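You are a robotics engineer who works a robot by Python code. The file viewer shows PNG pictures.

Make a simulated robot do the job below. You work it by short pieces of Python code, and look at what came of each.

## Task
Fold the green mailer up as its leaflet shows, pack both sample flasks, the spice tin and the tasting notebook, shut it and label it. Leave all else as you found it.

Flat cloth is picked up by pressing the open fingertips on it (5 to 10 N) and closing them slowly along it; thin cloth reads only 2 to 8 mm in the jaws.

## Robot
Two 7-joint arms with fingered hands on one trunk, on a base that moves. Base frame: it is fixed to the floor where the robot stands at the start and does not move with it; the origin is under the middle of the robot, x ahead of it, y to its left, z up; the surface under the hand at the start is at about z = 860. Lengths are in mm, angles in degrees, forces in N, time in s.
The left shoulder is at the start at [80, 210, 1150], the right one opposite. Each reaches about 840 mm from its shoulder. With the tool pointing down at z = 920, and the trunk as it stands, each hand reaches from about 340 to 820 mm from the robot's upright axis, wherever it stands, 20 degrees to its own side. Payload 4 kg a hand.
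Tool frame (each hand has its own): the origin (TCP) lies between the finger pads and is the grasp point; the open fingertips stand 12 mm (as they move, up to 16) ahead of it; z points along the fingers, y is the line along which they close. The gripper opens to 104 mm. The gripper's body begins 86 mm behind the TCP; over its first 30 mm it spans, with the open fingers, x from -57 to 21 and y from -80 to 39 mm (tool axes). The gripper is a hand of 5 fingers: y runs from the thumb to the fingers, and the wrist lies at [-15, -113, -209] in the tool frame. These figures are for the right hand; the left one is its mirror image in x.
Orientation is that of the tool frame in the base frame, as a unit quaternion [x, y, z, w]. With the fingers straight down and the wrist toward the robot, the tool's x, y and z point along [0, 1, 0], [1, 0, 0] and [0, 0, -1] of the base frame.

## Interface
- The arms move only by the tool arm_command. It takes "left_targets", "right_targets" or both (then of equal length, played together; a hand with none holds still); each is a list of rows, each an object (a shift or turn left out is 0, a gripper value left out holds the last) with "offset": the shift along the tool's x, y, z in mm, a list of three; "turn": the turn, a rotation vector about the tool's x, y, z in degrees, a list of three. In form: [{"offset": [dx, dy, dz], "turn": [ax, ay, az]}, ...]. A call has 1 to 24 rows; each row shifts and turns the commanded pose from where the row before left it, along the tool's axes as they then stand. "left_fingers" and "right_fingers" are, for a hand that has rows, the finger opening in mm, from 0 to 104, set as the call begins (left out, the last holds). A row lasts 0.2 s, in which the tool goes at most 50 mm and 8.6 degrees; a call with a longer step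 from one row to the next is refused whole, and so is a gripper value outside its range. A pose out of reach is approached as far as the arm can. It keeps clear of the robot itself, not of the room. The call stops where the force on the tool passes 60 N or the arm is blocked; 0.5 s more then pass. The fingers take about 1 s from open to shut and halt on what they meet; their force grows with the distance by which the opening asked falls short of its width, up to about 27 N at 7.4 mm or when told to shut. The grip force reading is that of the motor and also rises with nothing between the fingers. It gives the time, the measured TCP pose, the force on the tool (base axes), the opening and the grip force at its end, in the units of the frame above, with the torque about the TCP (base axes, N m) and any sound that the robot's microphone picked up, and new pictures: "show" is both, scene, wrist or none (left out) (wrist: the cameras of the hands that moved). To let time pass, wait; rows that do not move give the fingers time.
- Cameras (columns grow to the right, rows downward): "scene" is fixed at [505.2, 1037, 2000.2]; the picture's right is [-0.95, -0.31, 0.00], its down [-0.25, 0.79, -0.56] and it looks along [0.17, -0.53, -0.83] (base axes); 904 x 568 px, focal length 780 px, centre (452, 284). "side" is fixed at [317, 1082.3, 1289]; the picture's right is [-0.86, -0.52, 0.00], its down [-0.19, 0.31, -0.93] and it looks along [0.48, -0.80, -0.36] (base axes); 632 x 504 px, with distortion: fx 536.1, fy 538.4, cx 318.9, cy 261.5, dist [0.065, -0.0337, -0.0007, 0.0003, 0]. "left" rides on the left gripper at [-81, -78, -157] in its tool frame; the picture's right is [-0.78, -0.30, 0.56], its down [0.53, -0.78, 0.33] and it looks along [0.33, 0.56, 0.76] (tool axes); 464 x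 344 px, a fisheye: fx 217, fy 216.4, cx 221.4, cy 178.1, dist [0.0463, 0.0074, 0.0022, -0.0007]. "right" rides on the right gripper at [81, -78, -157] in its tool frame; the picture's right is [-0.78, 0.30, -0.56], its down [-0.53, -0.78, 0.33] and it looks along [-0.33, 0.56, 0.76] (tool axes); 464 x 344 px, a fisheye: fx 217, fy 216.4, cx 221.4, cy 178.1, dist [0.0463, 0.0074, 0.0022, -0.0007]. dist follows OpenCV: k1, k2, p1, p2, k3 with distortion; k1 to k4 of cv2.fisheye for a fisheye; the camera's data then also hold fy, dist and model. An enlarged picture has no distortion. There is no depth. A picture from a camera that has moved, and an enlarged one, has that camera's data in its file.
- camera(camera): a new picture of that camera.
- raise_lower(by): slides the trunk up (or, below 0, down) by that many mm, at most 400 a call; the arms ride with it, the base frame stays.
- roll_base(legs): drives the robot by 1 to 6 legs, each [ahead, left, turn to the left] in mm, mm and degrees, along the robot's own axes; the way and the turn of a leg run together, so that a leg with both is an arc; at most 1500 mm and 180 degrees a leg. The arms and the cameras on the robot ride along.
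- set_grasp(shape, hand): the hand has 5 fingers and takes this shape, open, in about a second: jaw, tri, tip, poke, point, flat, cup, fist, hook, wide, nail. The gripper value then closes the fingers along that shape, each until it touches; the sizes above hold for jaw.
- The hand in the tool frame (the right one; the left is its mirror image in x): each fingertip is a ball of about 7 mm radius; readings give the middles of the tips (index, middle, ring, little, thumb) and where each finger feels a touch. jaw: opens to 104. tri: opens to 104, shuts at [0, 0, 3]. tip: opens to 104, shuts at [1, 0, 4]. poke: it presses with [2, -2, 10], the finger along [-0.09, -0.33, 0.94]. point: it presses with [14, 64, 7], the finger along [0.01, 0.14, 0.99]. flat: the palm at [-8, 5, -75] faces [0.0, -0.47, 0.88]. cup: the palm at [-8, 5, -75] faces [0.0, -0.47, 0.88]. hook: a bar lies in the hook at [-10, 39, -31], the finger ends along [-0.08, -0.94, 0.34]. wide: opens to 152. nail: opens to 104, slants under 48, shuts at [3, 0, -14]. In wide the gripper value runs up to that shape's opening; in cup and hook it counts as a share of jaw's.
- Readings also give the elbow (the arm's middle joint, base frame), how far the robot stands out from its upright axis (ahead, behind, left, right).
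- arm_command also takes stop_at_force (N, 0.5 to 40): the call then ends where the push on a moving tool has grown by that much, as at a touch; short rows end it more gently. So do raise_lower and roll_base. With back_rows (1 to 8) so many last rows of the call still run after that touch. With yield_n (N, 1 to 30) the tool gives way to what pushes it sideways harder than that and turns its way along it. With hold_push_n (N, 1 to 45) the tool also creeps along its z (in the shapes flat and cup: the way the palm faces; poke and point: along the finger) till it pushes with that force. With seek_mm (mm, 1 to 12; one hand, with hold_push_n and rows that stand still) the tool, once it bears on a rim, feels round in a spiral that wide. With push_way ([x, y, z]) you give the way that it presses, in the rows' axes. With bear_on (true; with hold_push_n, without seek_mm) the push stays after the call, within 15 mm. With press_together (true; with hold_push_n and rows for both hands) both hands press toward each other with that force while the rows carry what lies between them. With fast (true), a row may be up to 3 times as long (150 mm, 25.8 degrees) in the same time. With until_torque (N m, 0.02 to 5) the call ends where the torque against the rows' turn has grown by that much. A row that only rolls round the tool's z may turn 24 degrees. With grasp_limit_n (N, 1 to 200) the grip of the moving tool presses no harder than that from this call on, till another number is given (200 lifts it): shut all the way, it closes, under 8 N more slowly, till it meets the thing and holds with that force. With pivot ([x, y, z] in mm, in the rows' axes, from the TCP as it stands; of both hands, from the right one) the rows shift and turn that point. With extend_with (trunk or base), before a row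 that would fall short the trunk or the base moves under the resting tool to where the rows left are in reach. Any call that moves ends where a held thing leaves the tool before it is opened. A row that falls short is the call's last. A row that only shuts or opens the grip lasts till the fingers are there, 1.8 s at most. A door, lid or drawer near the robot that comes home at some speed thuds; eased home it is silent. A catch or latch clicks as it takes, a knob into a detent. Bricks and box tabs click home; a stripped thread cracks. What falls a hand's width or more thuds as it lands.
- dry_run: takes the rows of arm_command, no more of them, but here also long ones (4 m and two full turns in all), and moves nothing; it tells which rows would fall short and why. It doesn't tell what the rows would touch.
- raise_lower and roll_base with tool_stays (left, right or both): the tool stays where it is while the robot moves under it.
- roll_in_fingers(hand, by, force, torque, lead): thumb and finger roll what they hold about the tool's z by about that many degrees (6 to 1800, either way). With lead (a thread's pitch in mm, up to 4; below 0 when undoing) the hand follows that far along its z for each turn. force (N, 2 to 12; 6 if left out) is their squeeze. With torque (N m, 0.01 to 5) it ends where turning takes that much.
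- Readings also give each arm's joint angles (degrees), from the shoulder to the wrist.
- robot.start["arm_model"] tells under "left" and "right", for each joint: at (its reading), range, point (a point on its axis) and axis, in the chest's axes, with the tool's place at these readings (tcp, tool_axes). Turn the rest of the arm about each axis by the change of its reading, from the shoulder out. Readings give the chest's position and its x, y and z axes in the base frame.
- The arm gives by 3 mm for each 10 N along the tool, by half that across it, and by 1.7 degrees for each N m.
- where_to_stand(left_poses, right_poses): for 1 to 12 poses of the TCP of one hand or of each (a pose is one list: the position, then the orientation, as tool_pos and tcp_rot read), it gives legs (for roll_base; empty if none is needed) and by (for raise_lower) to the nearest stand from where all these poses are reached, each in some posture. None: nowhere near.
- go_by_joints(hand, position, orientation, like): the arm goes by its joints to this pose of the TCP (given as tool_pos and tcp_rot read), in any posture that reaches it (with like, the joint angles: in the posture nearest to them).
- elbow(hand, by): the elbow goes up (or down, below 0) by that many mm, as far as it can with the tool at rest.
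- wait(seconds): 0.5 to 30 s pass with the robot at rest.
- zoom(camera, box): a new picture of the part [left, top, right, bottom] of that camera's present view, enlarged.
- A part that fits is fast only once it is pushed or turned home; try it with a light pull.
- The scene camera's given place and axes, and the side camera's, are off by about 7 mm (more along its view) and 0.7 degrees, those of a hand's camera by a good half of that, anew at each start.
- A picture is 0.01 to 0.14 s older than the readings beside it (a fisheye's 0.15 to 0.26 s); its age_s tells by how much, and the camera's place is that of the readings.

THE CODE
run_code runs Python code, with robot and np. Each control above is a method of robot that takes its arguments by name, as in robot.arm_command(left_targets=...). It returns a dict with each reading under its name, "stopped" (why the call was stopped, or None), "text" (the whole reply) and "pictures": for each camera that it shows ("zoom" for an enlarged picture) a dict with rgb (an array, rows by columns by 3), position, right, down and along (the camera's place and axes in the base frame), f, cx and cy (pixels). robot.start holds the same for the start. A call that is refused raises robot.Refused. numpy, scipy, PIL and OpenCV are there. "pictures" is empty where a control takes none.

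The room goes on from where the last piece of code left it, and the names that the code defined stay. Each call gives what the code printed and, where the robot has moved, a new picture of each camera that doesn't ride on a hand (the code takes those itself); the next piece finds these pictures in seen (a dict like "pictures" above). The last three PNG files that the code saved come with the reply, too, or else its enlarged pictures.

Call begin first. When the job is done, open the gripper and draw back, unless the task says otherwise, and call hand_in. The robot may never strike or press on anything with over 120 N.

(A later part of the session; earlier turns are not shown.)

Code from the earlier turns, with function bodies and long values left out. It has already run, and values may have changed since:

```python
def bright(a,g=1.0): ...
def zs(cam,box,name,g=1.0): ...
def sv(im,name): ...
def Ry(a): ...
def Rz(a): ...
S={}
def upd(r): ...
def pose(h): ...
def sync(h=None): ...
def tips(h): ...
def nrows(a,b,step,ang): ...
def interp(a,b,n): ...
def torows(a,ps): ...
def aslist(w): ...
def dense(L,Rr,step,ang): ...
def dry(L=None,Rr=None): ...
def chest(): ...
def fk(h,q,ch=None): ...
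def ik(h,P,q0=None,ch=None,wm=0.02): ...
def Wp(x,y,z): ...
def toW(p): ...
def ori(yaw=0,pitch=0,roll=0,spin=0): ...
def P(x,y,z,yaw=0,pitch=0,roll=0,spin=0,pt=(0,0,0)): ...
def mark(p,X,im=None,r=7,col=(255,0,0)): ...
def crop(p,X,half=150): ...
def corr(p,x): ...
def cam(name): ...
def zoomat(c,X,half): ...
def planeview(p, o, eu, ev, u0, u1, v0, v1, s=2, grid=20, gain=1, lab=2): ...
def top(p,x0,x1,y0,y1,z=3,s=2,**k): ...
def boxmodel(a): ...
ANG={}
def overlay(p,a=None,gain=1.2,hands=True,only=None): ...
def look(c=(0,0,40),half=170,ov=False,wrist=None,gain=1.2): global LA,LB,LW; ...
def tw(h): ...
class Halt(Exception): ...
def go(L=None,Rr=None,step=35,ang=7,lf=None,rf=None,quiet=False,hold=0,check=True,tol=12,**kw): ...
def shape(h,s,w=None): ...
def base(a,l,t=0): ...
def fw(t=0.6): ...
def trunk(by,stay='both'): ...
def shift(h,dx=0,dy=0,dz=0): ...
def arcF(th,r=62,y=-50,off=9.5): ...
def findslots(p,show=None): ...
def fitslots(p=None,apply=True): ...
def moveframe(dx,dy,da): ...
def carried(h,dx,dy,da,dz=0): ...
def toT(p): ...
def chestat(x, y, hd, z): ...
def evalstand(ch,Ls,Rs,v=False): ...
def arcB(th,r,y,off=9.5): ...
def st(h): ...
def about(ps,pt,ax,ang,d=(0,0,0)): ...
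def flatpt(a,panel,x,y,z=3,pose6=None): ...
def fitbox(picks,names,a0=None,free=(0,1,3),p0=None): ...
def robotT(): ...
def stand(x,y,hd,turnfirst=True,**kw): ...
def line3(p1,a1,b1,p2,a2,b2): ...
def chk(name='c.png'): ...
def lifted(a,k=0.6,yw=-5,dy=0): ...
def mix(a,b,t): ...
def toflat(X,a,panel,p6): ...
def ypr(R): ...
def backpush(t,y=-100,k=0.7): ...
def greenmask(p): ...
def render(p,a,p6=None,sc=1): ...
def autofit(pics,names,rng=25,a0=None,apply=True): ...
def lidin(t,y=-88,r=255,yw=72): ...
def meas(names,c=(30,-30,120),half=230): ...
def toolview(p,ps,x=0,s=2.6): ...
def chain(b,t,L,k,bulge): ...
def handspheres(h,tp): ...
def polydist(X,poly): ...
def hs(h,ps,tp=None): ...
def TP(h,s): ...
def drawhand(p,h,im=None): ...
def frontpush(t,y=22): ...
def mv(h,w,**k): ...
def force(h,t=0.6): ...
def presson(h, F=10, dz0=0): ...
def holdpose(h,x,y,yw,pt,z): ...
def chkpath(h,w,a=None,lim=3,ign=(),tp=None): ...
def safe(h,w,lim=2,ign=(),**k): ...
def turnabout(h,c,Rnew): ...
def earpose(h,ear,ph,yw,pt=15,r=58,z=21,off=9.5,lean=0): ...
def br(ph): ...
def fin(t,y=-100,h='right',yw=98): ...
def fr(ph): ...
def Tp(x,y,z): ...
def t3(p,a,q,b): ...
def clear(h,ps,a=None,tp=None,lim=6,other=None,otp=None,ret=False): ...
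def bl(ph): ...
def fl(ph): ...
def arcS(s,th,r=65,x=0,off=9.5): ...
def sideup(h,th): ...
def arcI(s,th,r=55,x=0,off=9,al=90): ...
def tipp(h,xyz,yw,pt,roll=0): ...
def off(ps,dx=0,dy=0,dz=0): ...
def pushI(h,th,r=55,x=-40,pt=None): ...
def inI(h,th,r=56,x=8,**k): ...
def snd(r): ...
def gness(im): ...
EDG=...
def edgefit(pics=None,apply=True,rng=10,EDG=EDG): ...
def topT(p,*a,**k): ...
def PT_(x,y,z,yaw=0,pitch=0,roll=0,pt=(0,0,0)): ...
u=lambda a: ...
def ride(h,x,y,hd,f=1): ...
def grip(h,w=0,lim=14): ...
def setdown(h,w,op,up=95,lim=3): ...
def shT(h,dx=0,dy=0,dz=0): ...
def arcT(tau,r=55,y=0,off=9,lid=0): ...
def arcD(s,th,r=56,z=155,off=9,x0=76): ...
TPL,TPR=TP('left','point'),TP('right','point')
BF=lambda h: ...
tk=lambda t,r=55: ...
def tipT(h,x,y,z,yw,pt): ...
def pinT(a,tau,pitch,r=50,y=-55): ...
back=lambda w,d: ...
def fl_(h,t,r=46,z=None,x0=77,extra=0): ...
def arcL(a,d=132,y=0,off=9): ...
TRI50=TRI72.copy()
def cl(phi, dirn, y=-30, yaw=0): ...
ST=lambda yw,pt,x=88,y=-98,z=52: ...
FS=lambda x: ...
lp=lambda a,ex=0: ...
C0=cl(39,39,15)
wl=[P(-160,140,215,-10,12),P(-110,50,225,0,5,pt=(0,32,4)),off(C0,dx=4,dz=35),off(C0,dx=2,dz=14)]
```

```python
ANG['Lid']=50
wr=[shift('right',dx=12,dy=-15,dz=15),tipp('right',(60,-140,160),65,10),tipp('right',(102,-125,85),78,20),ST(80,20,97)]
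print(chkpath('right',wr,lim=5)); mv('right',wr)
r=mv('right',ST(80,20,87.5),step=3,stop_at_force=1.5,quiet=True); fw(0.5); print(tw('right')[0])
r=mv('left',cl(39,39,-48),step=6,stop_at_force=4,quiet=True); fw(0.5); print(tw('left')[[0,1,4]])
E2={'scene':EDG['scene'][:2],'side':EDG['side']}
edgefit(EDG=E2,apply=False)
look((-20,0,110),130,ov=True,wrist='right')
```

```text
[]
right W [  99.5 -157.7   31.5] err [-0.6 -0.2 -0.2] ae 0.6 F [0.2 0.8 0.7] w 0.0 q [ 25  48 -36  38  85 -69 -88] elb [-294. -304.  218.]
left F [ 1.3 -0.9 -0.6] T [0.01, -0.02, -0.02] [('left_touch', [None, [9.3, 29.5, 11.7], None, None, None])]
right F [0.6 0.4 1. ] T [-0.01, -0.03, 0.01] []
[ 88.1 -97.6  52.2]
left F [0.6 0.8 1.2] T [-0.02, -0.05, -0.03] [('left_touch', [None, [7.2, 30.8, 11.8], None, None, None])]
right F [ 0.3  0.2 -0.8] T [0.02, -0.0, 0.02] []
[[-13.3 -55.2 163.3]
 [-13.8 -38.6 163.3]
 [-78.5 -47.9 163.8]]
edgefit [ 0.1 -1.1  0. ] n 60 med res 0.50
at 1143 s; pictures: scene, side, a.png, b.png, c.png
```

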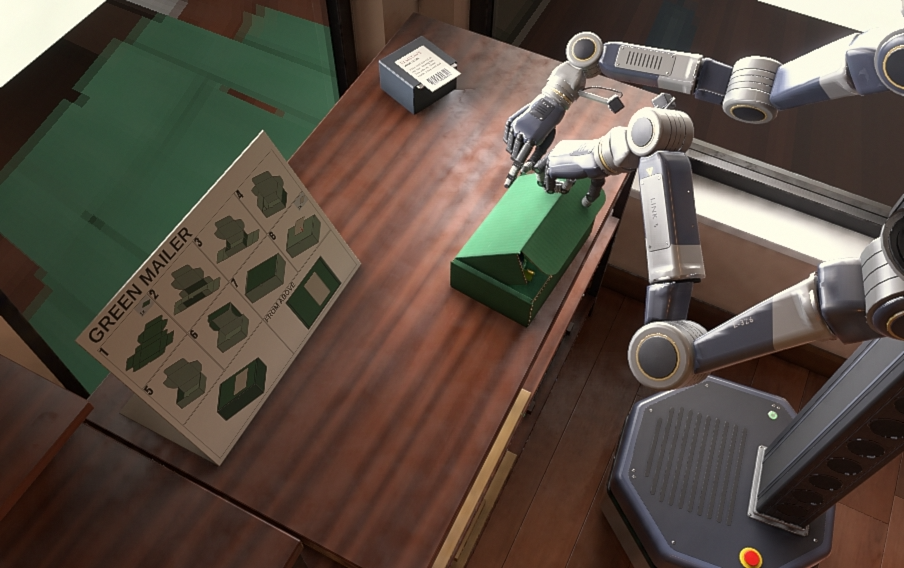

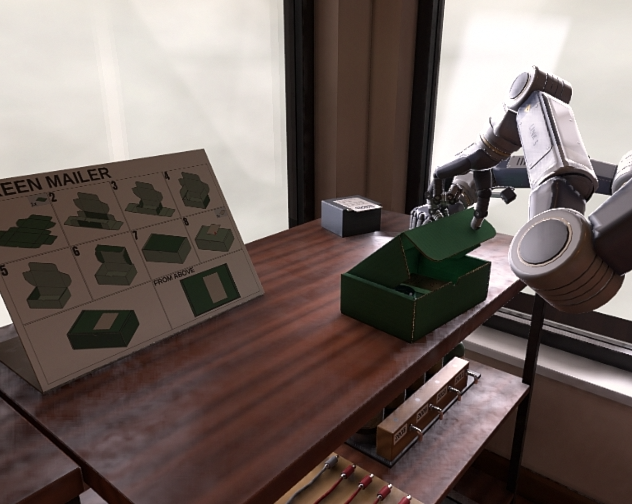

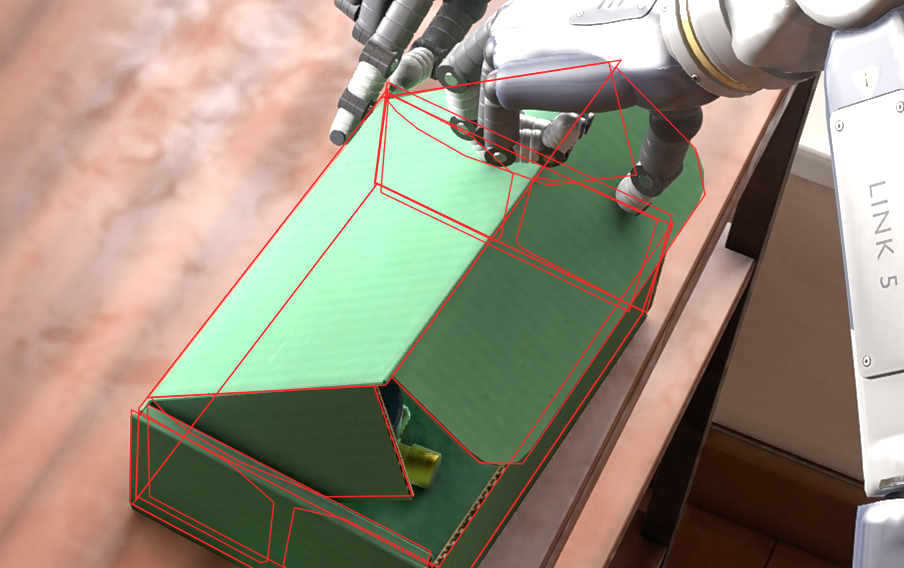

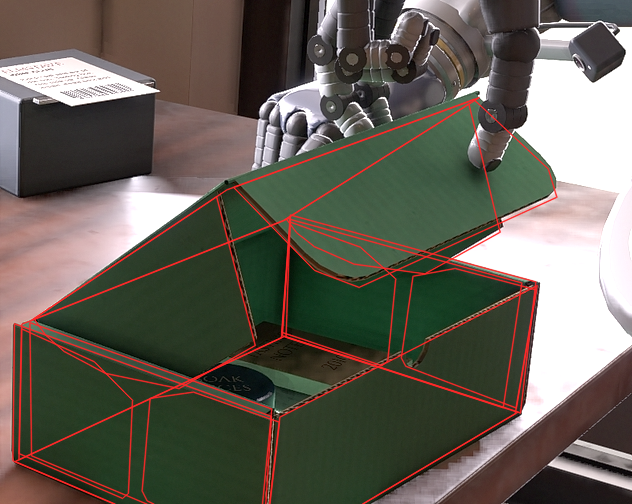

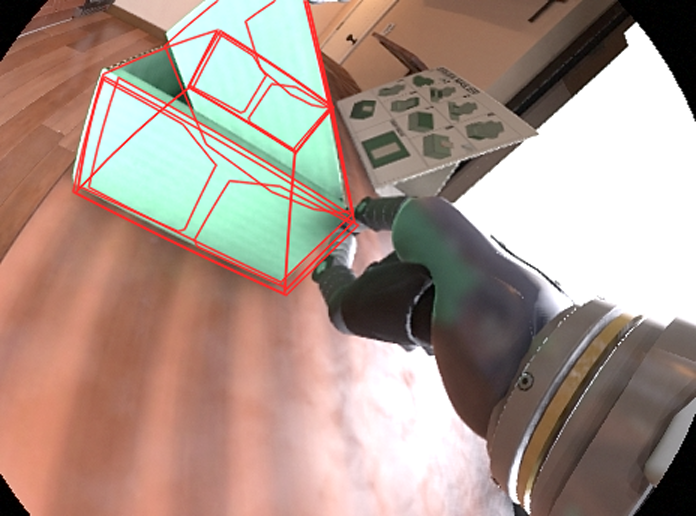

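```python
for s_ in [(37,47),(35,54),(33,61),(31,67)]:
    r=mv('left',cl(*s_,-48),step=5,ang=4,stop_at_force=8,quiet=True); snd(r); fw(0.5); print(s_,tw('left')[[0,4]].tolist())
    if r['stopped']: break
ANG.update(Lid=58.5,T=98)
edgefit(EDG=E2,apply=False)
look((-50,30,100),110,ov=True,wrist='left')
```

```text
left F [-0.  -0.3  1.2] T [-0.04, 0.05, 0.04] [('left_touch', [None, None, None, None, [0.1, -29.8, 8.8]])]
right F [-0.2 -0.1  0. ] T [-0.0, 0.01, -0.02] []
(37, 47) [[-18.966783691637172, -52.85052509952933, 159.78654674963477], [-82.84162564487633, -45.47257757277628, 149.85374977490548]]
left F [-2.  -0.9  1.7] T [-0.06, 0.06, 0.01] [('left_touch', [None, None, None, None, [0.1, -30.0, 8.7]])]
right F [ 0.1 -1.2  0. ] T [-0.0, -0.02, 0.0] []
(35, 54) [[-21.02568765352667, -53.98077411177712, 156.54993730990495], [-83.88183960631201, -45.7272610065676, 136.3083048878277]]
left F [-1.4 -0.4  1.9] T [-0.0, 0.09, -0.02] [('left_touch', [None, None, None, None, [-0.2, -29.7, 8.0]])]
right F [0.7 0.3 1.1] T [0.01, -0.01, 0.01] []
(33, 61) [[-24.505675852468524, -54.57484880471687, 152.5922832369075], [-82.74818017888394, -47.443574327199705, 122.53324775481347]]
left F [-3.2  1.   1.8] T [0.04, 0.08, 0.0] [('left_touch', [None, None, None, None, [-0.2, -28.6, 8.2]])]
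right F [1.2 0.1 0. ] T [0.0, 0.07, -0.08] [('right_touch', [[19.2, 52.6, -28.5], None, None, None, None])]
(31, 67) [[-27.822139644488193, -54.49338105224854, 148.40555703270397], [-81.08865302915567, -47.702825439548974, 111.23222107382252]]
edgefit [ 3.2 -0.6  0.4] n 60 med res 0.51
at 1149 s; pictures: scene, side, a.png, b.png, c.png
```

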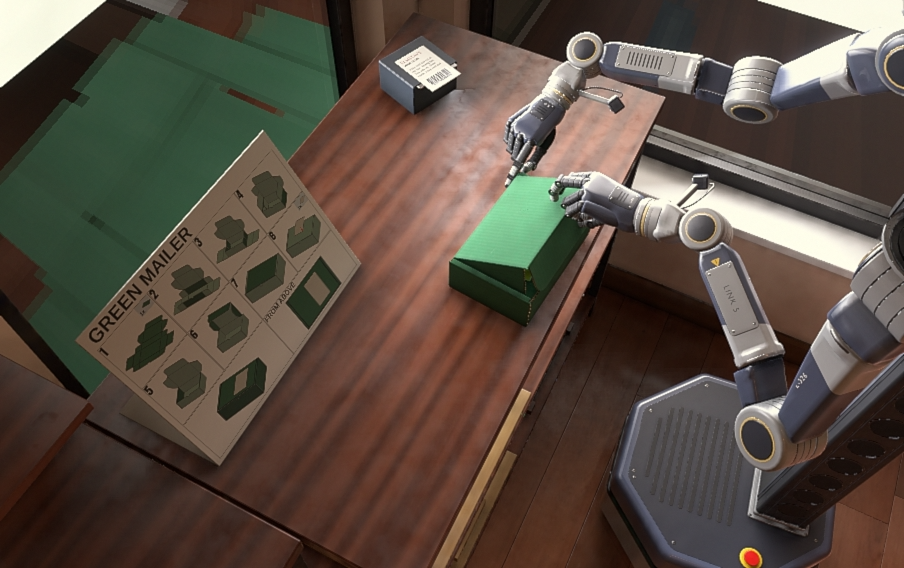

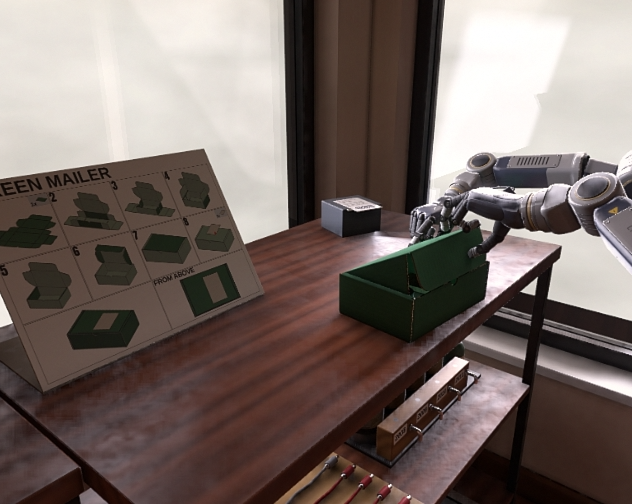

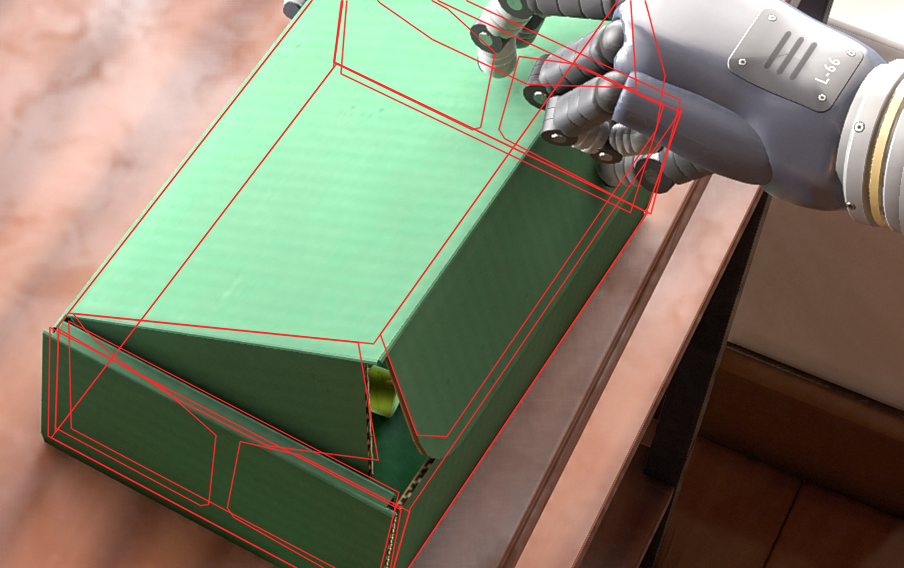

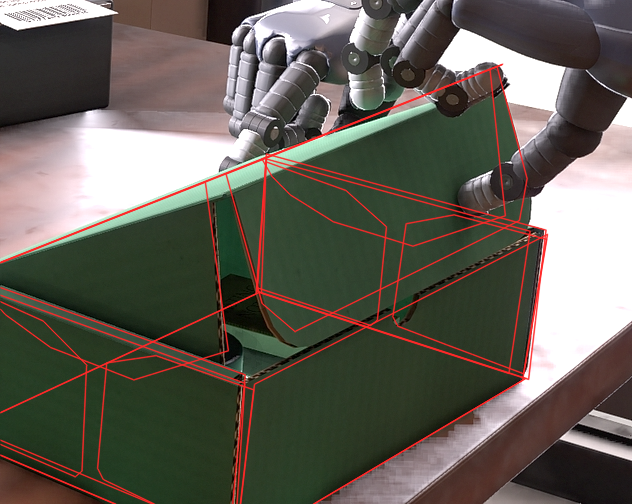

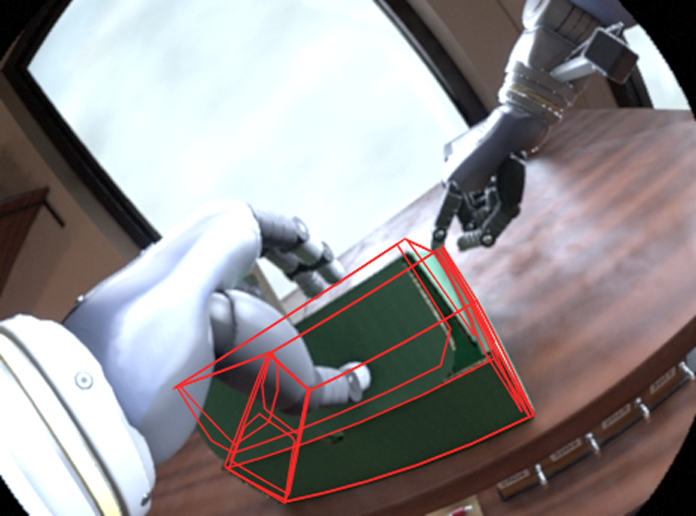

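```python
pA=zoomat('scene',Wp(-75,70,85),50); pB=zoomat('side',Wp(-75,50,85),55)
sv(bright(pA['rgb'],1.9),'a.png'); sv(bright(pB['rgb'],2.0),'b.png')
pC=zoomat('left',Wp(-78,-85,80),45); sv(bright(pC['rgb'],2.0),'c.png')
moveframe(3.2,-0.6,0.4)
a,_=fitbox([(LA,380,362,'Lid',302,108),(LB,216,196,'Lid',302,108),(LA,433,457,'T',371,84,0),(LB,295,347,'T',371,84,0)],['Lid','T'],free=())
print(toW(flatpt(a,'T',371,0,1.5)))
```

```text
box in table frame [-24.3  53.6   0. ] -6.8
{'Lid': 62.5, 'T': 100.7} pose [0. 0. 0. 0. 0. 0.] res [-0.3 -0.5  3.2  2.   3.1 -6.8 -1.1  1.8]
[-77.2  -0.   78.7]
at 1149 s; pictures: a.png, b.png, c.png
```

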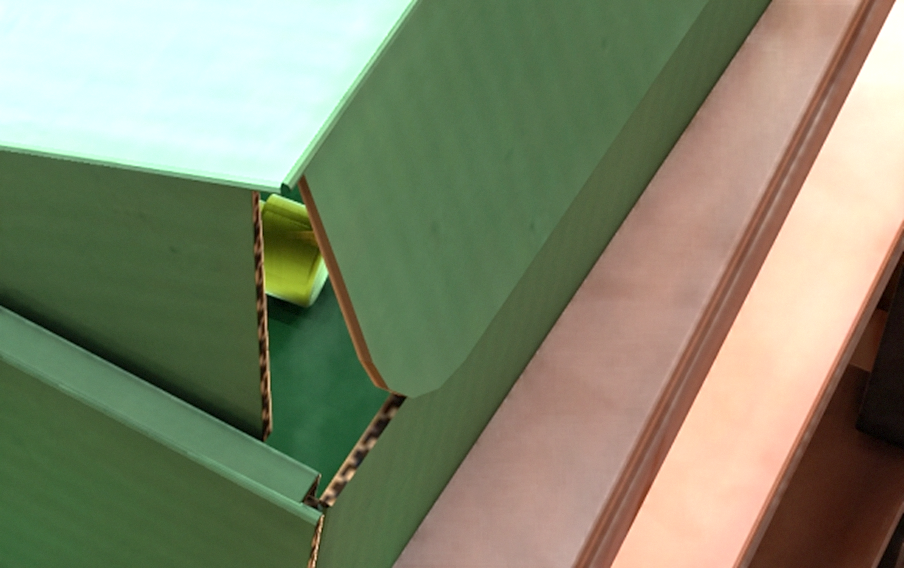

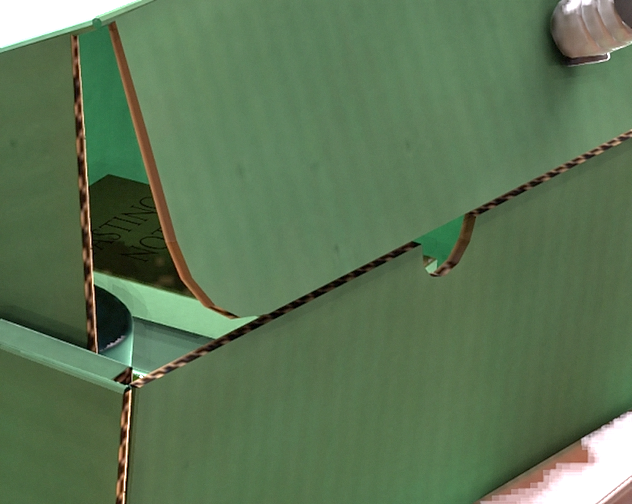

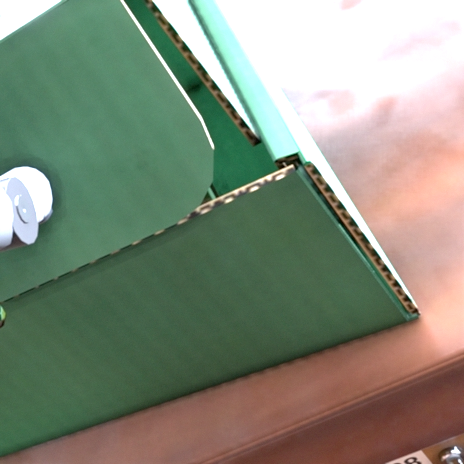

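```python
r=mv('left',shift('left',dx=5,dz=1.5),step=2,stop_at_force=6,quiet=True,check=False); snd(r); fw(0.6); print(tw('left')[[0,4]].round(1).tolist())
pA=zoomat('scene',Wp(-75,70,85),50); pB=zoomat('side',Wp(-75,50,85),55)
sv(bright(pA['rgb'],1.9),'a.png'); sv(bright(pB['rgb'],2.0),'b.png')
pC=zoomat('left',Wp(-78,-85,80),45); sv(bright(pC['rgb'],2.0),'c.png')
```

```text
left F [-3.8  1.1  1.1] T [0.02, 0.12, -0.02] [('left_touch', [None, None, None, None, [0.9, -27.3, 8.2]])]
right F [ 1.5 -0.1  0.9] T [0.02, 0.06, -0.06] [('right_touch', [[19.2, 52.8, -27.5], None, None, None, None])]
[[-25.2, -53.6, 151.9], [-77.4, -46.3, 115.4]]
at 1151 s; pictures: scene, side, a.png, b.png, c.png
```

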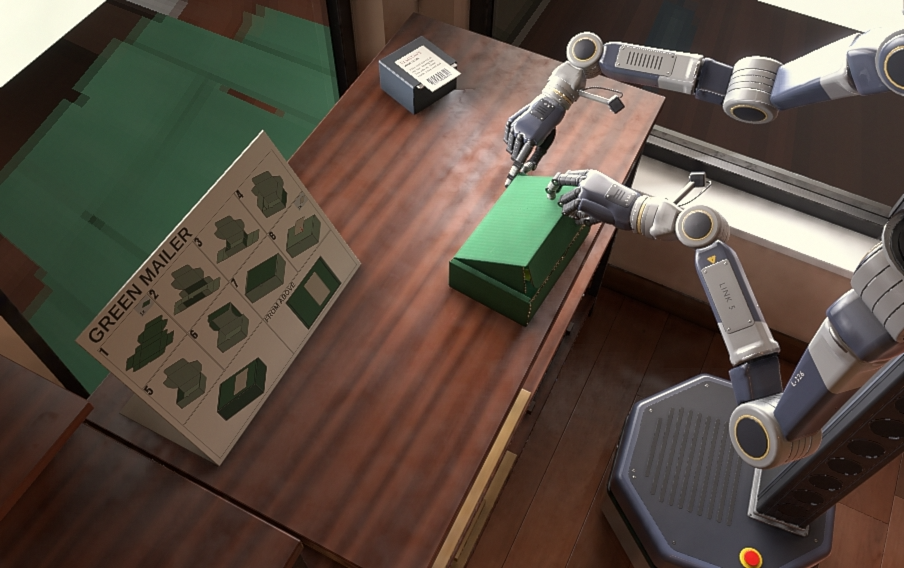

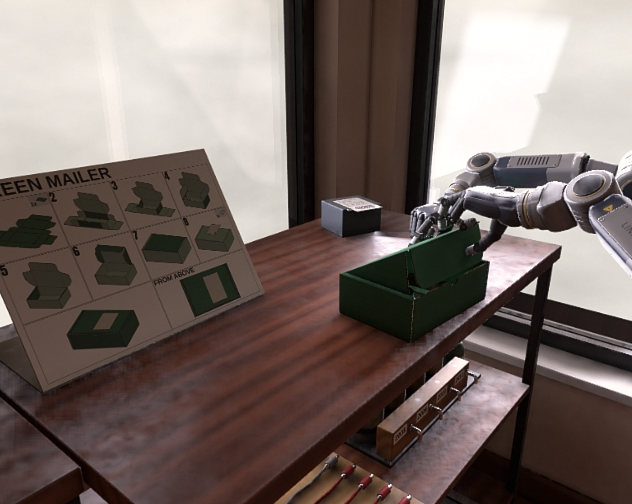

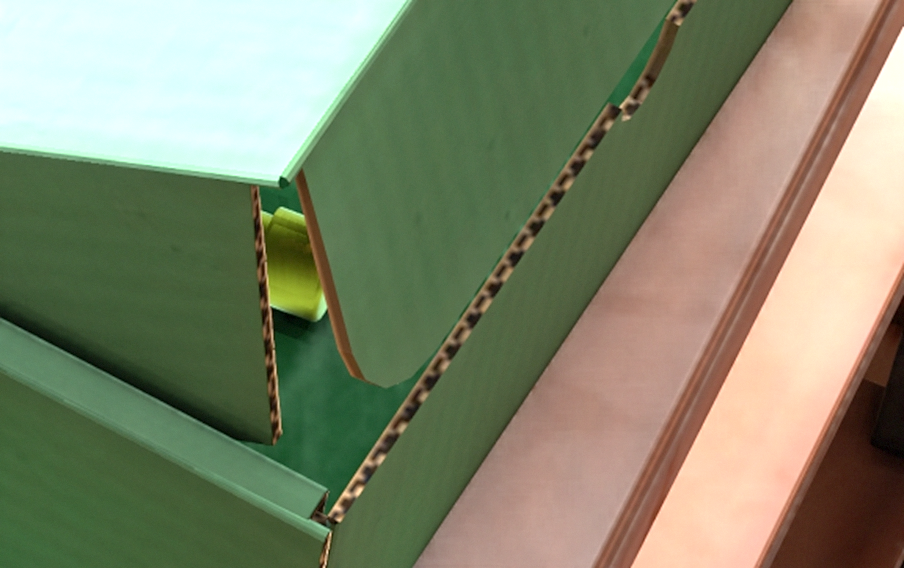

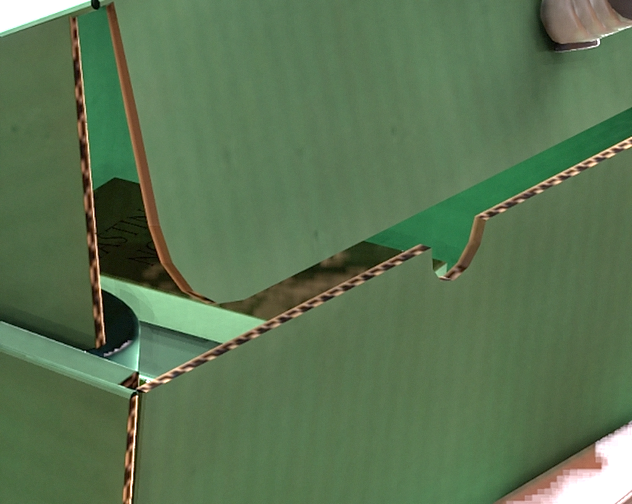

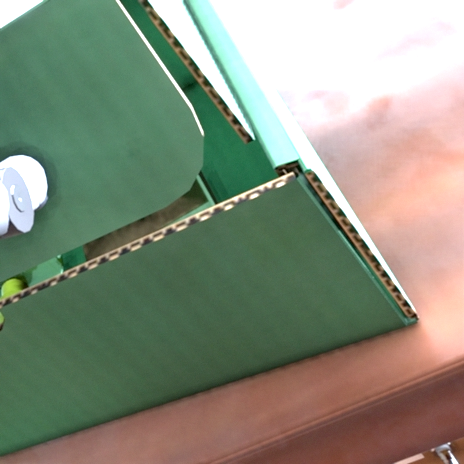

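```python
r=mv('left',[shift('left',dx=1.2,dz=-3),shift('left',dx=1.2,dz=-8),shift('left',dx=-1,dz=-16)],step=2.5,stop_at_force=6,quiet=True,check=False); snd(r); fw(0.6); print(tw('left')[[0,4]].round(1).tolist())
pA=zoomat('scene',Wp(-75,70,85),50); pB=zoomat('side',Wp(-75,50,85),55)
sv(bright(pA['rgb'],1.9),'a.png'); sv(bright(pB['rgb'],2.0),'b.png')
pC=zoomat('left',Wp(-78,-85,80),45); sv(bright(pC['rgb'],2.0),'c.png')
```

```text
left F [-3.   0.5  1.5] T [0.08, 0.14, 0.04] [('left_touch', [None, None, None, None, [-0.3, -28.9, 7.0]])]
right F [ 1.8 -0.6  0.2] T [0.03, 0.06, -0.07] [('right_touch', [[19.1, 52.9, -29.0], None, None, None, None])]
[[-23.3, -53.1, 134.3], [-76.8, -46.0, 97.0]]
at 1153 s; pictures: scene, side, a.png, b.png, c.png
```

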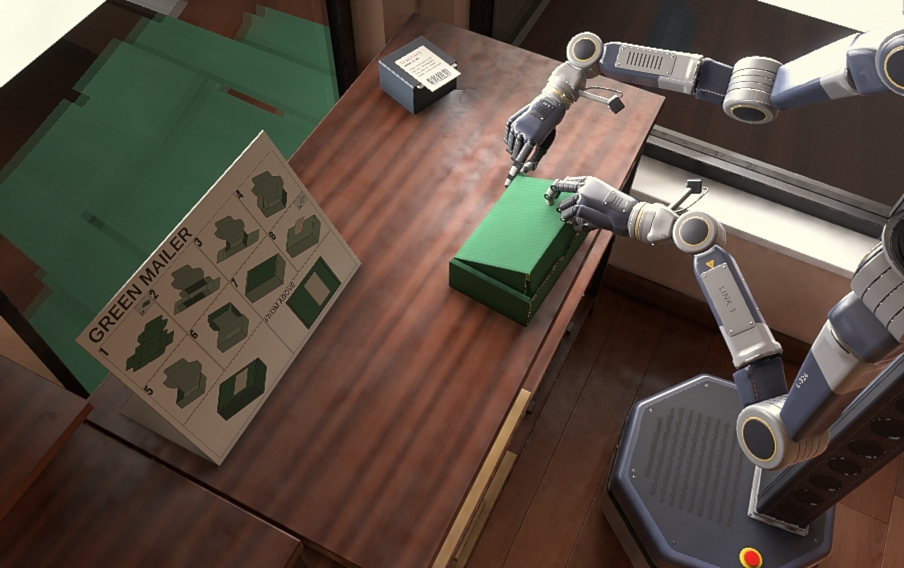

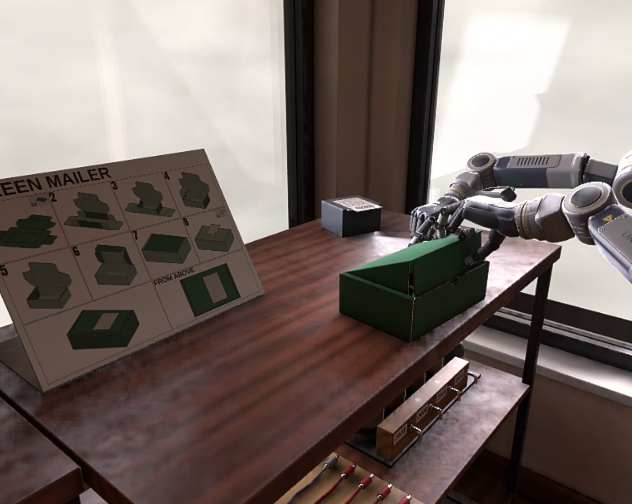

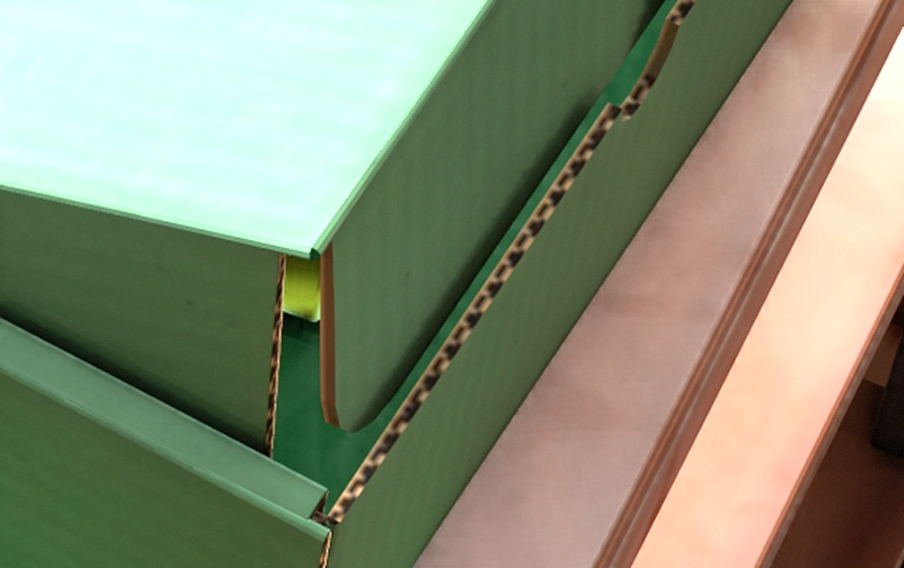

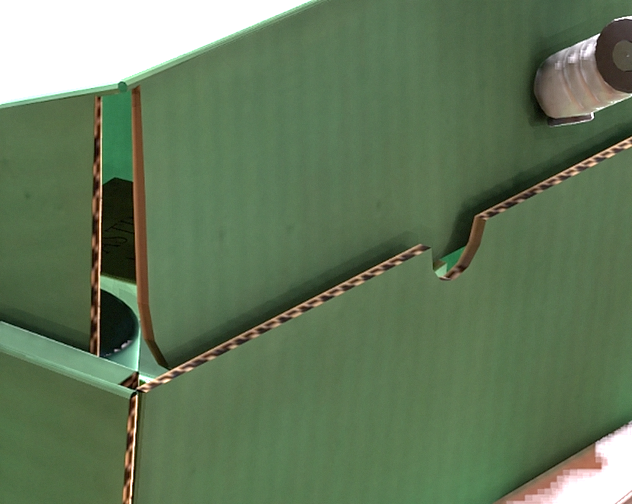

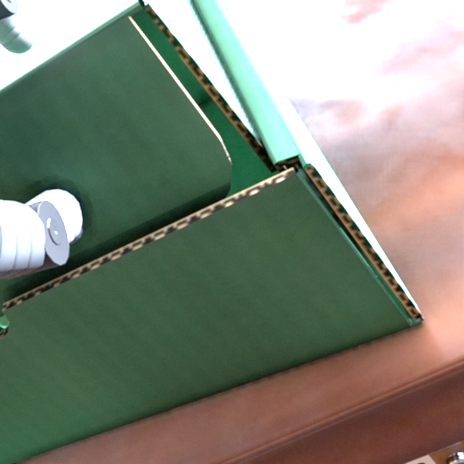

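```python
def cp_(phi,pitch,d=120,y=-46,off_=9): return P(*arcL(90-phi,d,y,off_),0,pitch,pt=(0,32,4))
print(clear('left',cp_(20,20),dict(ANG,Lid=69.5,T=104),lim=10), clear('left',cp_(0,-2,d=122),dict(ANG,Lid=89.5,T=90),lim=10))
print(dry([cp_(21,29,116),cp_(19,18),cp_(14,5),cp_(0,-8)],None))
for s_ in [(21,29,116),(19,18),(15,6),(10,0)]:
    r=mv('left',cp_(*s_),step=4,ang=4,stop_at_force=8,quiet=True); snd(r); fw(0.5); print(s_,tw('left')[[0,4]].round(1).tolist())
    if r['stopped']: break
ANG.update(Lid=79.5,T=98)
look((-30,20,80),120,ov=False)
```

```text
mid3-Lid:0 idx3-Lid:1 idx3-Lid:0 mid3-Lid:0
every row is in reach
left fingertips at the last pose, as now bent (base frame): [[573.0, 176.0, 945.0], [577.0, 192.0, 945.0], [552.0, 215.0, 1009.0], [554.0, 226.0, 1016.0], [513.0, 199.0, 955.0]]
left F [-0.5  0.1 -0.4] T [-0.01, -0.02, 0.01] []
right F [ 0.2 -1.   0.4] T [-0.0, 0.04, 0.0] [('right_touch', [[19.7, 52.9, -30.1], None, None, None, None])]
(21, 29, 116) [[-28.6, -54.0, 126.2], [-85.2, -47.3, 96.0]]
left F [1.3 0.1 1.7] T [0.02, -0.07, 0.04] [('left_touch', [[-8.9, 27.4, 8.8], [9.2, 30.5, 12.6], None, None, None])]
right F [-0.9  0.4  0.3] T [-0.0, 0.02, 0.0] []
(19, 18) [[-33.2, -54.2, 124.9], [-96.1, -46.6, 105.1]]
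left F [-0.3  0.8  0.2] T [-0.01, -0.02, -0.01] [('left_touch', [None, [12.2, 29.7, 10.8], None, None, None])]
right F [-0.1 -0.2 -0.2] T [0.0, -0.01, -0.01] []
(15, 6) [[-35.7, -53.7, 117.0], [-101.3, -46.0, 110.6]]
left F [0.5 0.  1.2] T [-0.02, -0.04, 0.01] [('left_touch', [None, [12.5, 32.4, 13.3], None, None, None])]
right F [-0.8  0.5 -0.2] T [-0.01, 0.01, -0.03] []
(10, 0) [[-38.4, -54.5, 107.2], [-104.4, -47.0, 107.4]]
at 1159 s; pictures: scene, side, a.png, b.png
```

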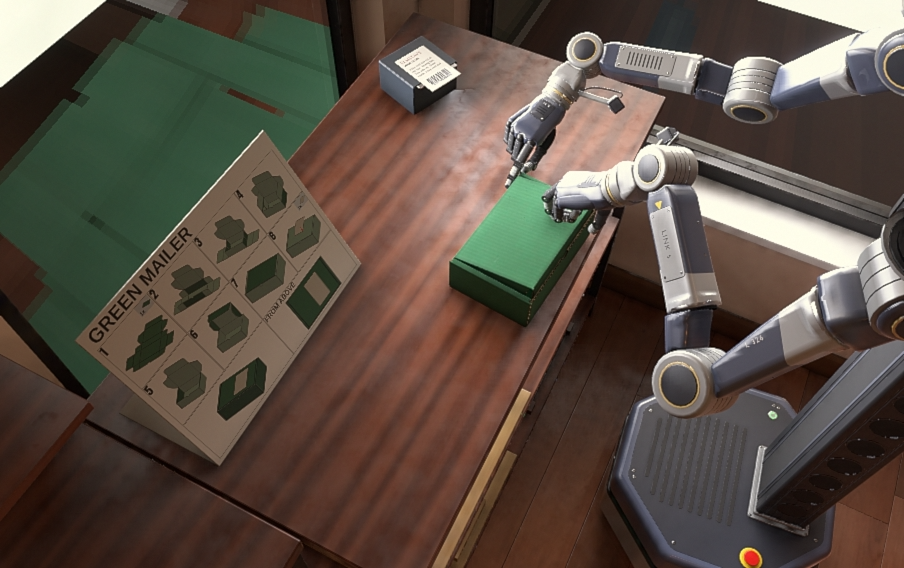

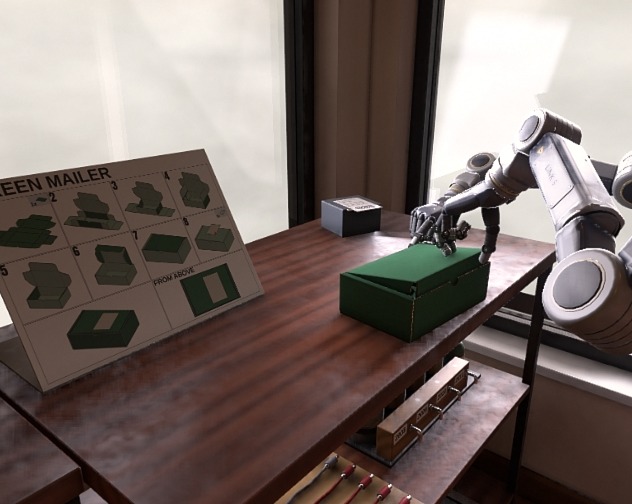

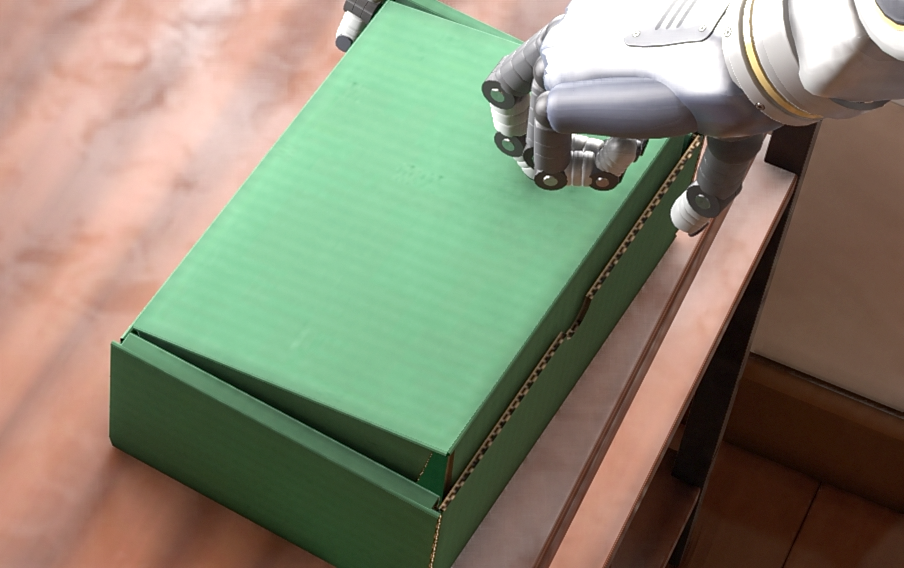

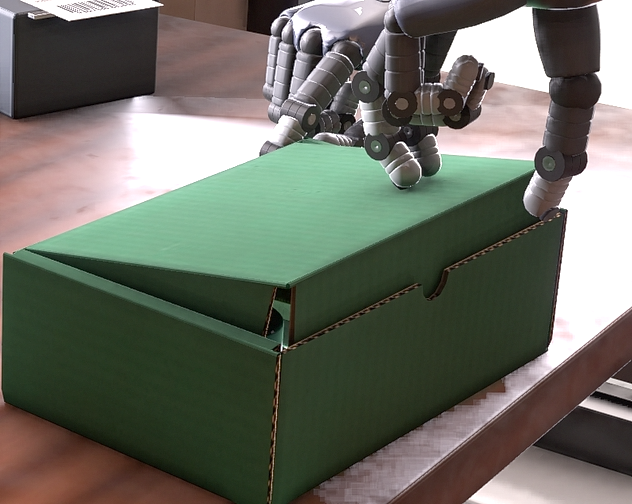

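```python
for s_ in [(6,-2),(3,-3),(1,-3),(-0.5,-3),(-2,-3),(-3.2,-3)]:
    r=mv('left',cp_(*s_),step=3,ang=4,stop_at_force=8,quiet=True); snd(r); r=upd(robot.wait(seconds=0.8)); print(s_,S['left_mean force'],tw('left')[[0,1]].round(1).tolist())
    if S['left_mean force'][2]>4.5: break
upd(robot.wait(seconds=3)); print(S['left_mean force'])
pB=zoomat('side',Wp(-20,40,70),100); sv(bright(pB['rgb'],1.6),'c.png')
mv('left',shift('left',dz=22),step=3,quiet=True,check=False); r=fw(1.0); snd(r)
ANG.update(Lid=89.5,T=90)
look((0,10,60),120,ov=False,gain=1.4)
```

```text
(6, -2) [0.07, -0.11, 1.85] [[-39.9, -53.8, 98.9], [-41.4, -35.7, 98.0]]
(3, -3) [-0.08, -0.07, 0.85] [[-40.6, -53.8, 92.4], [-41.6, -36.3, 92.0]]
(1, -3) [0.08, -0.31, 2.06] [[-41.8, -54.1, 88.9], [-43.3, -36.3, 88.4]]
(-0.5, -3) [0.55, -0.19, 1.52] [[-41.7, -54.5, 85.6], [-43.2, -36.7, 85.1]]
(-2, -3) [-0.04, -0.47, 2.97] [[-45.2, -53.2, 83.5], [-44.3, -35.4, 84.1]]
(-3.2, -3) [-0.11, -0.02, 7.61] [[-42.4, -54.5, 82.3], [-41.4, -36.1, 82.7]]
[-0.92, 0.32, 7.69]
left F [-0.4 -0.   0.6] T [-0.0, -0.02, 0.02] []
right F [-0.2 -0.7  0.2] T [-0.02, 0.03, 0.02] []
at 1175 s; pictures: scene, side, c.png, a.png, b.png
```

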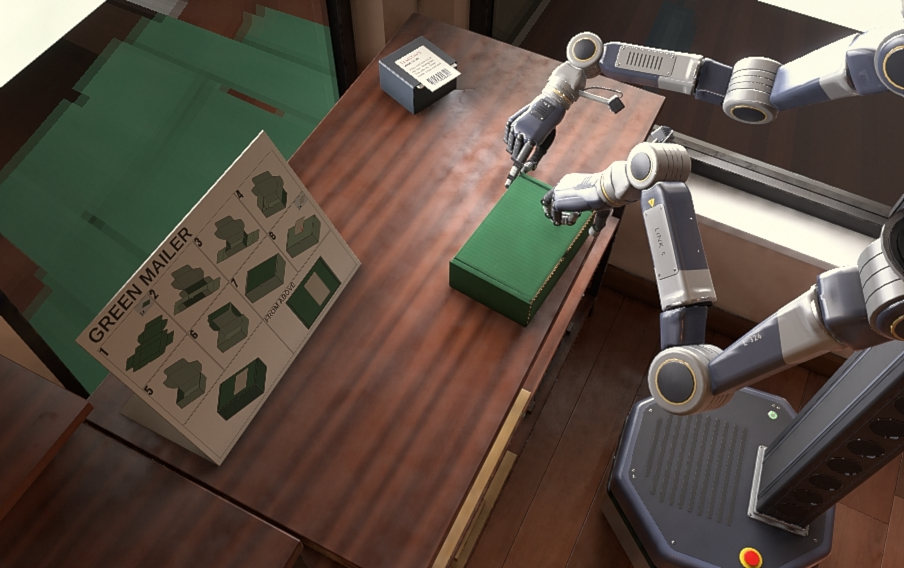

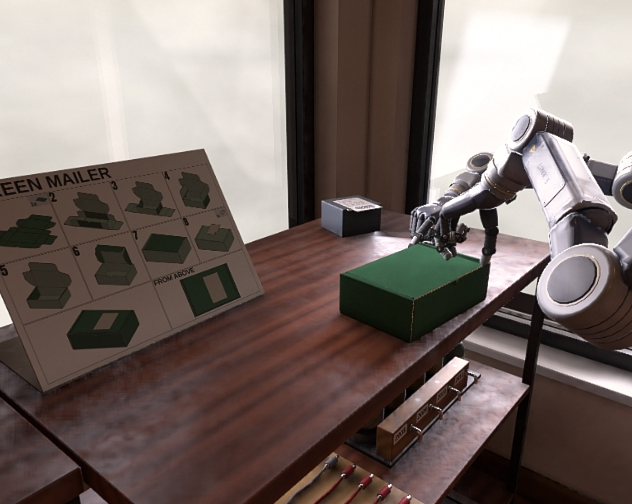

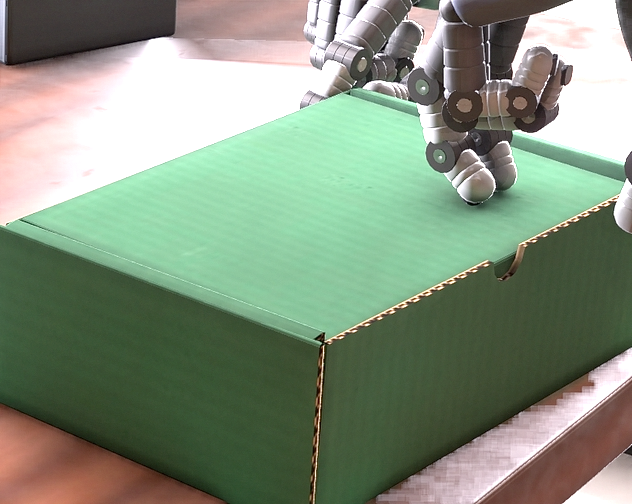

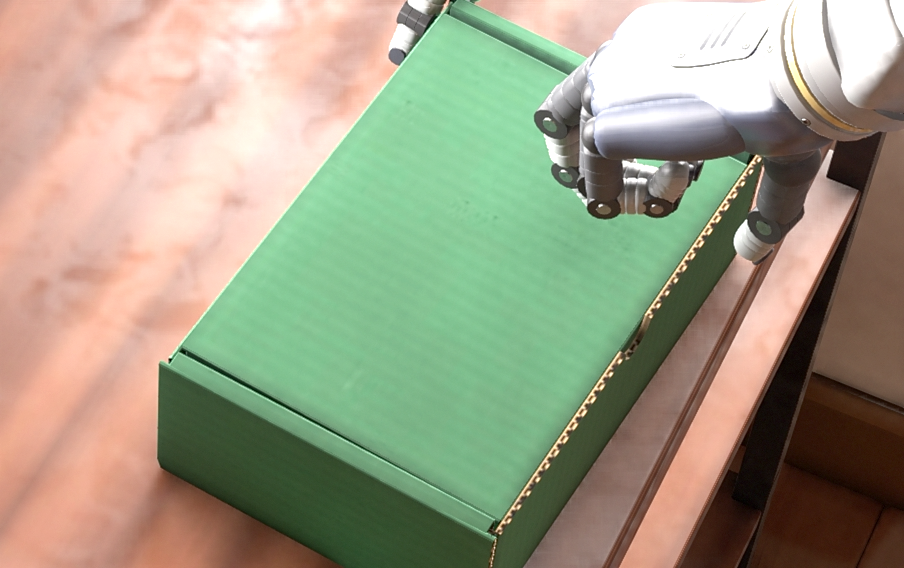

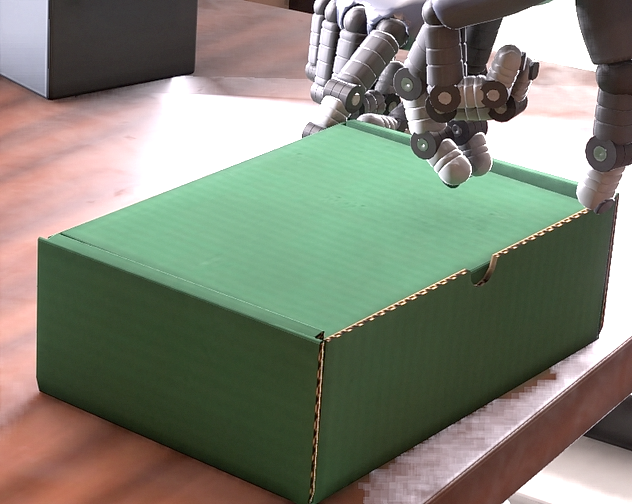

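```python
ANG.update(Lid=91,T=89)
go([shift('left',dz=40),P(-90,110,170,-10,10),P(-150,280,160,-15,15)],[shift('right',dx=14,dy=-10),shift('right',dx=10,dy=-70,dz=60),tipp('right',(-60,-260,170),30,15)])
edgefit()
p=zoomat('scene',Tp(320,-255,55),75); sv(p['rgb'],'a.png'); DA=p
q=zoomat('side',Tp(320,-255,45),75); sv(q['rgb'],'b.png'); DB=q
pl=zs('side',[150,260,250,325],'c.png',2.2)
```

```text
left W [-153.3  282.4  155.9] err [-3.3  2.4 -4.1] ae 0.4 F [-0.5  1.1 -0.2] w 50.0 q [ 80  30 -52 104  61 -80 -38] elb [-525.  341.  165.]
right W [-106.2 -300.9  157.1] err [-1.2  0.5  2.2] ae 0.5 F [-0.2  0.1 -0.8] w 95.9 q [ 70  -2 -37 129  37 -90 -38] elb [-507. -195.  132.]
edgefit [-2.4  1.  -0.9] n 72 med res 0.56
box in table frame [-26.5  54.9   0. ] -7.7
at 1179 s; pictures: scene, side, a.png, b.png, c.png
```

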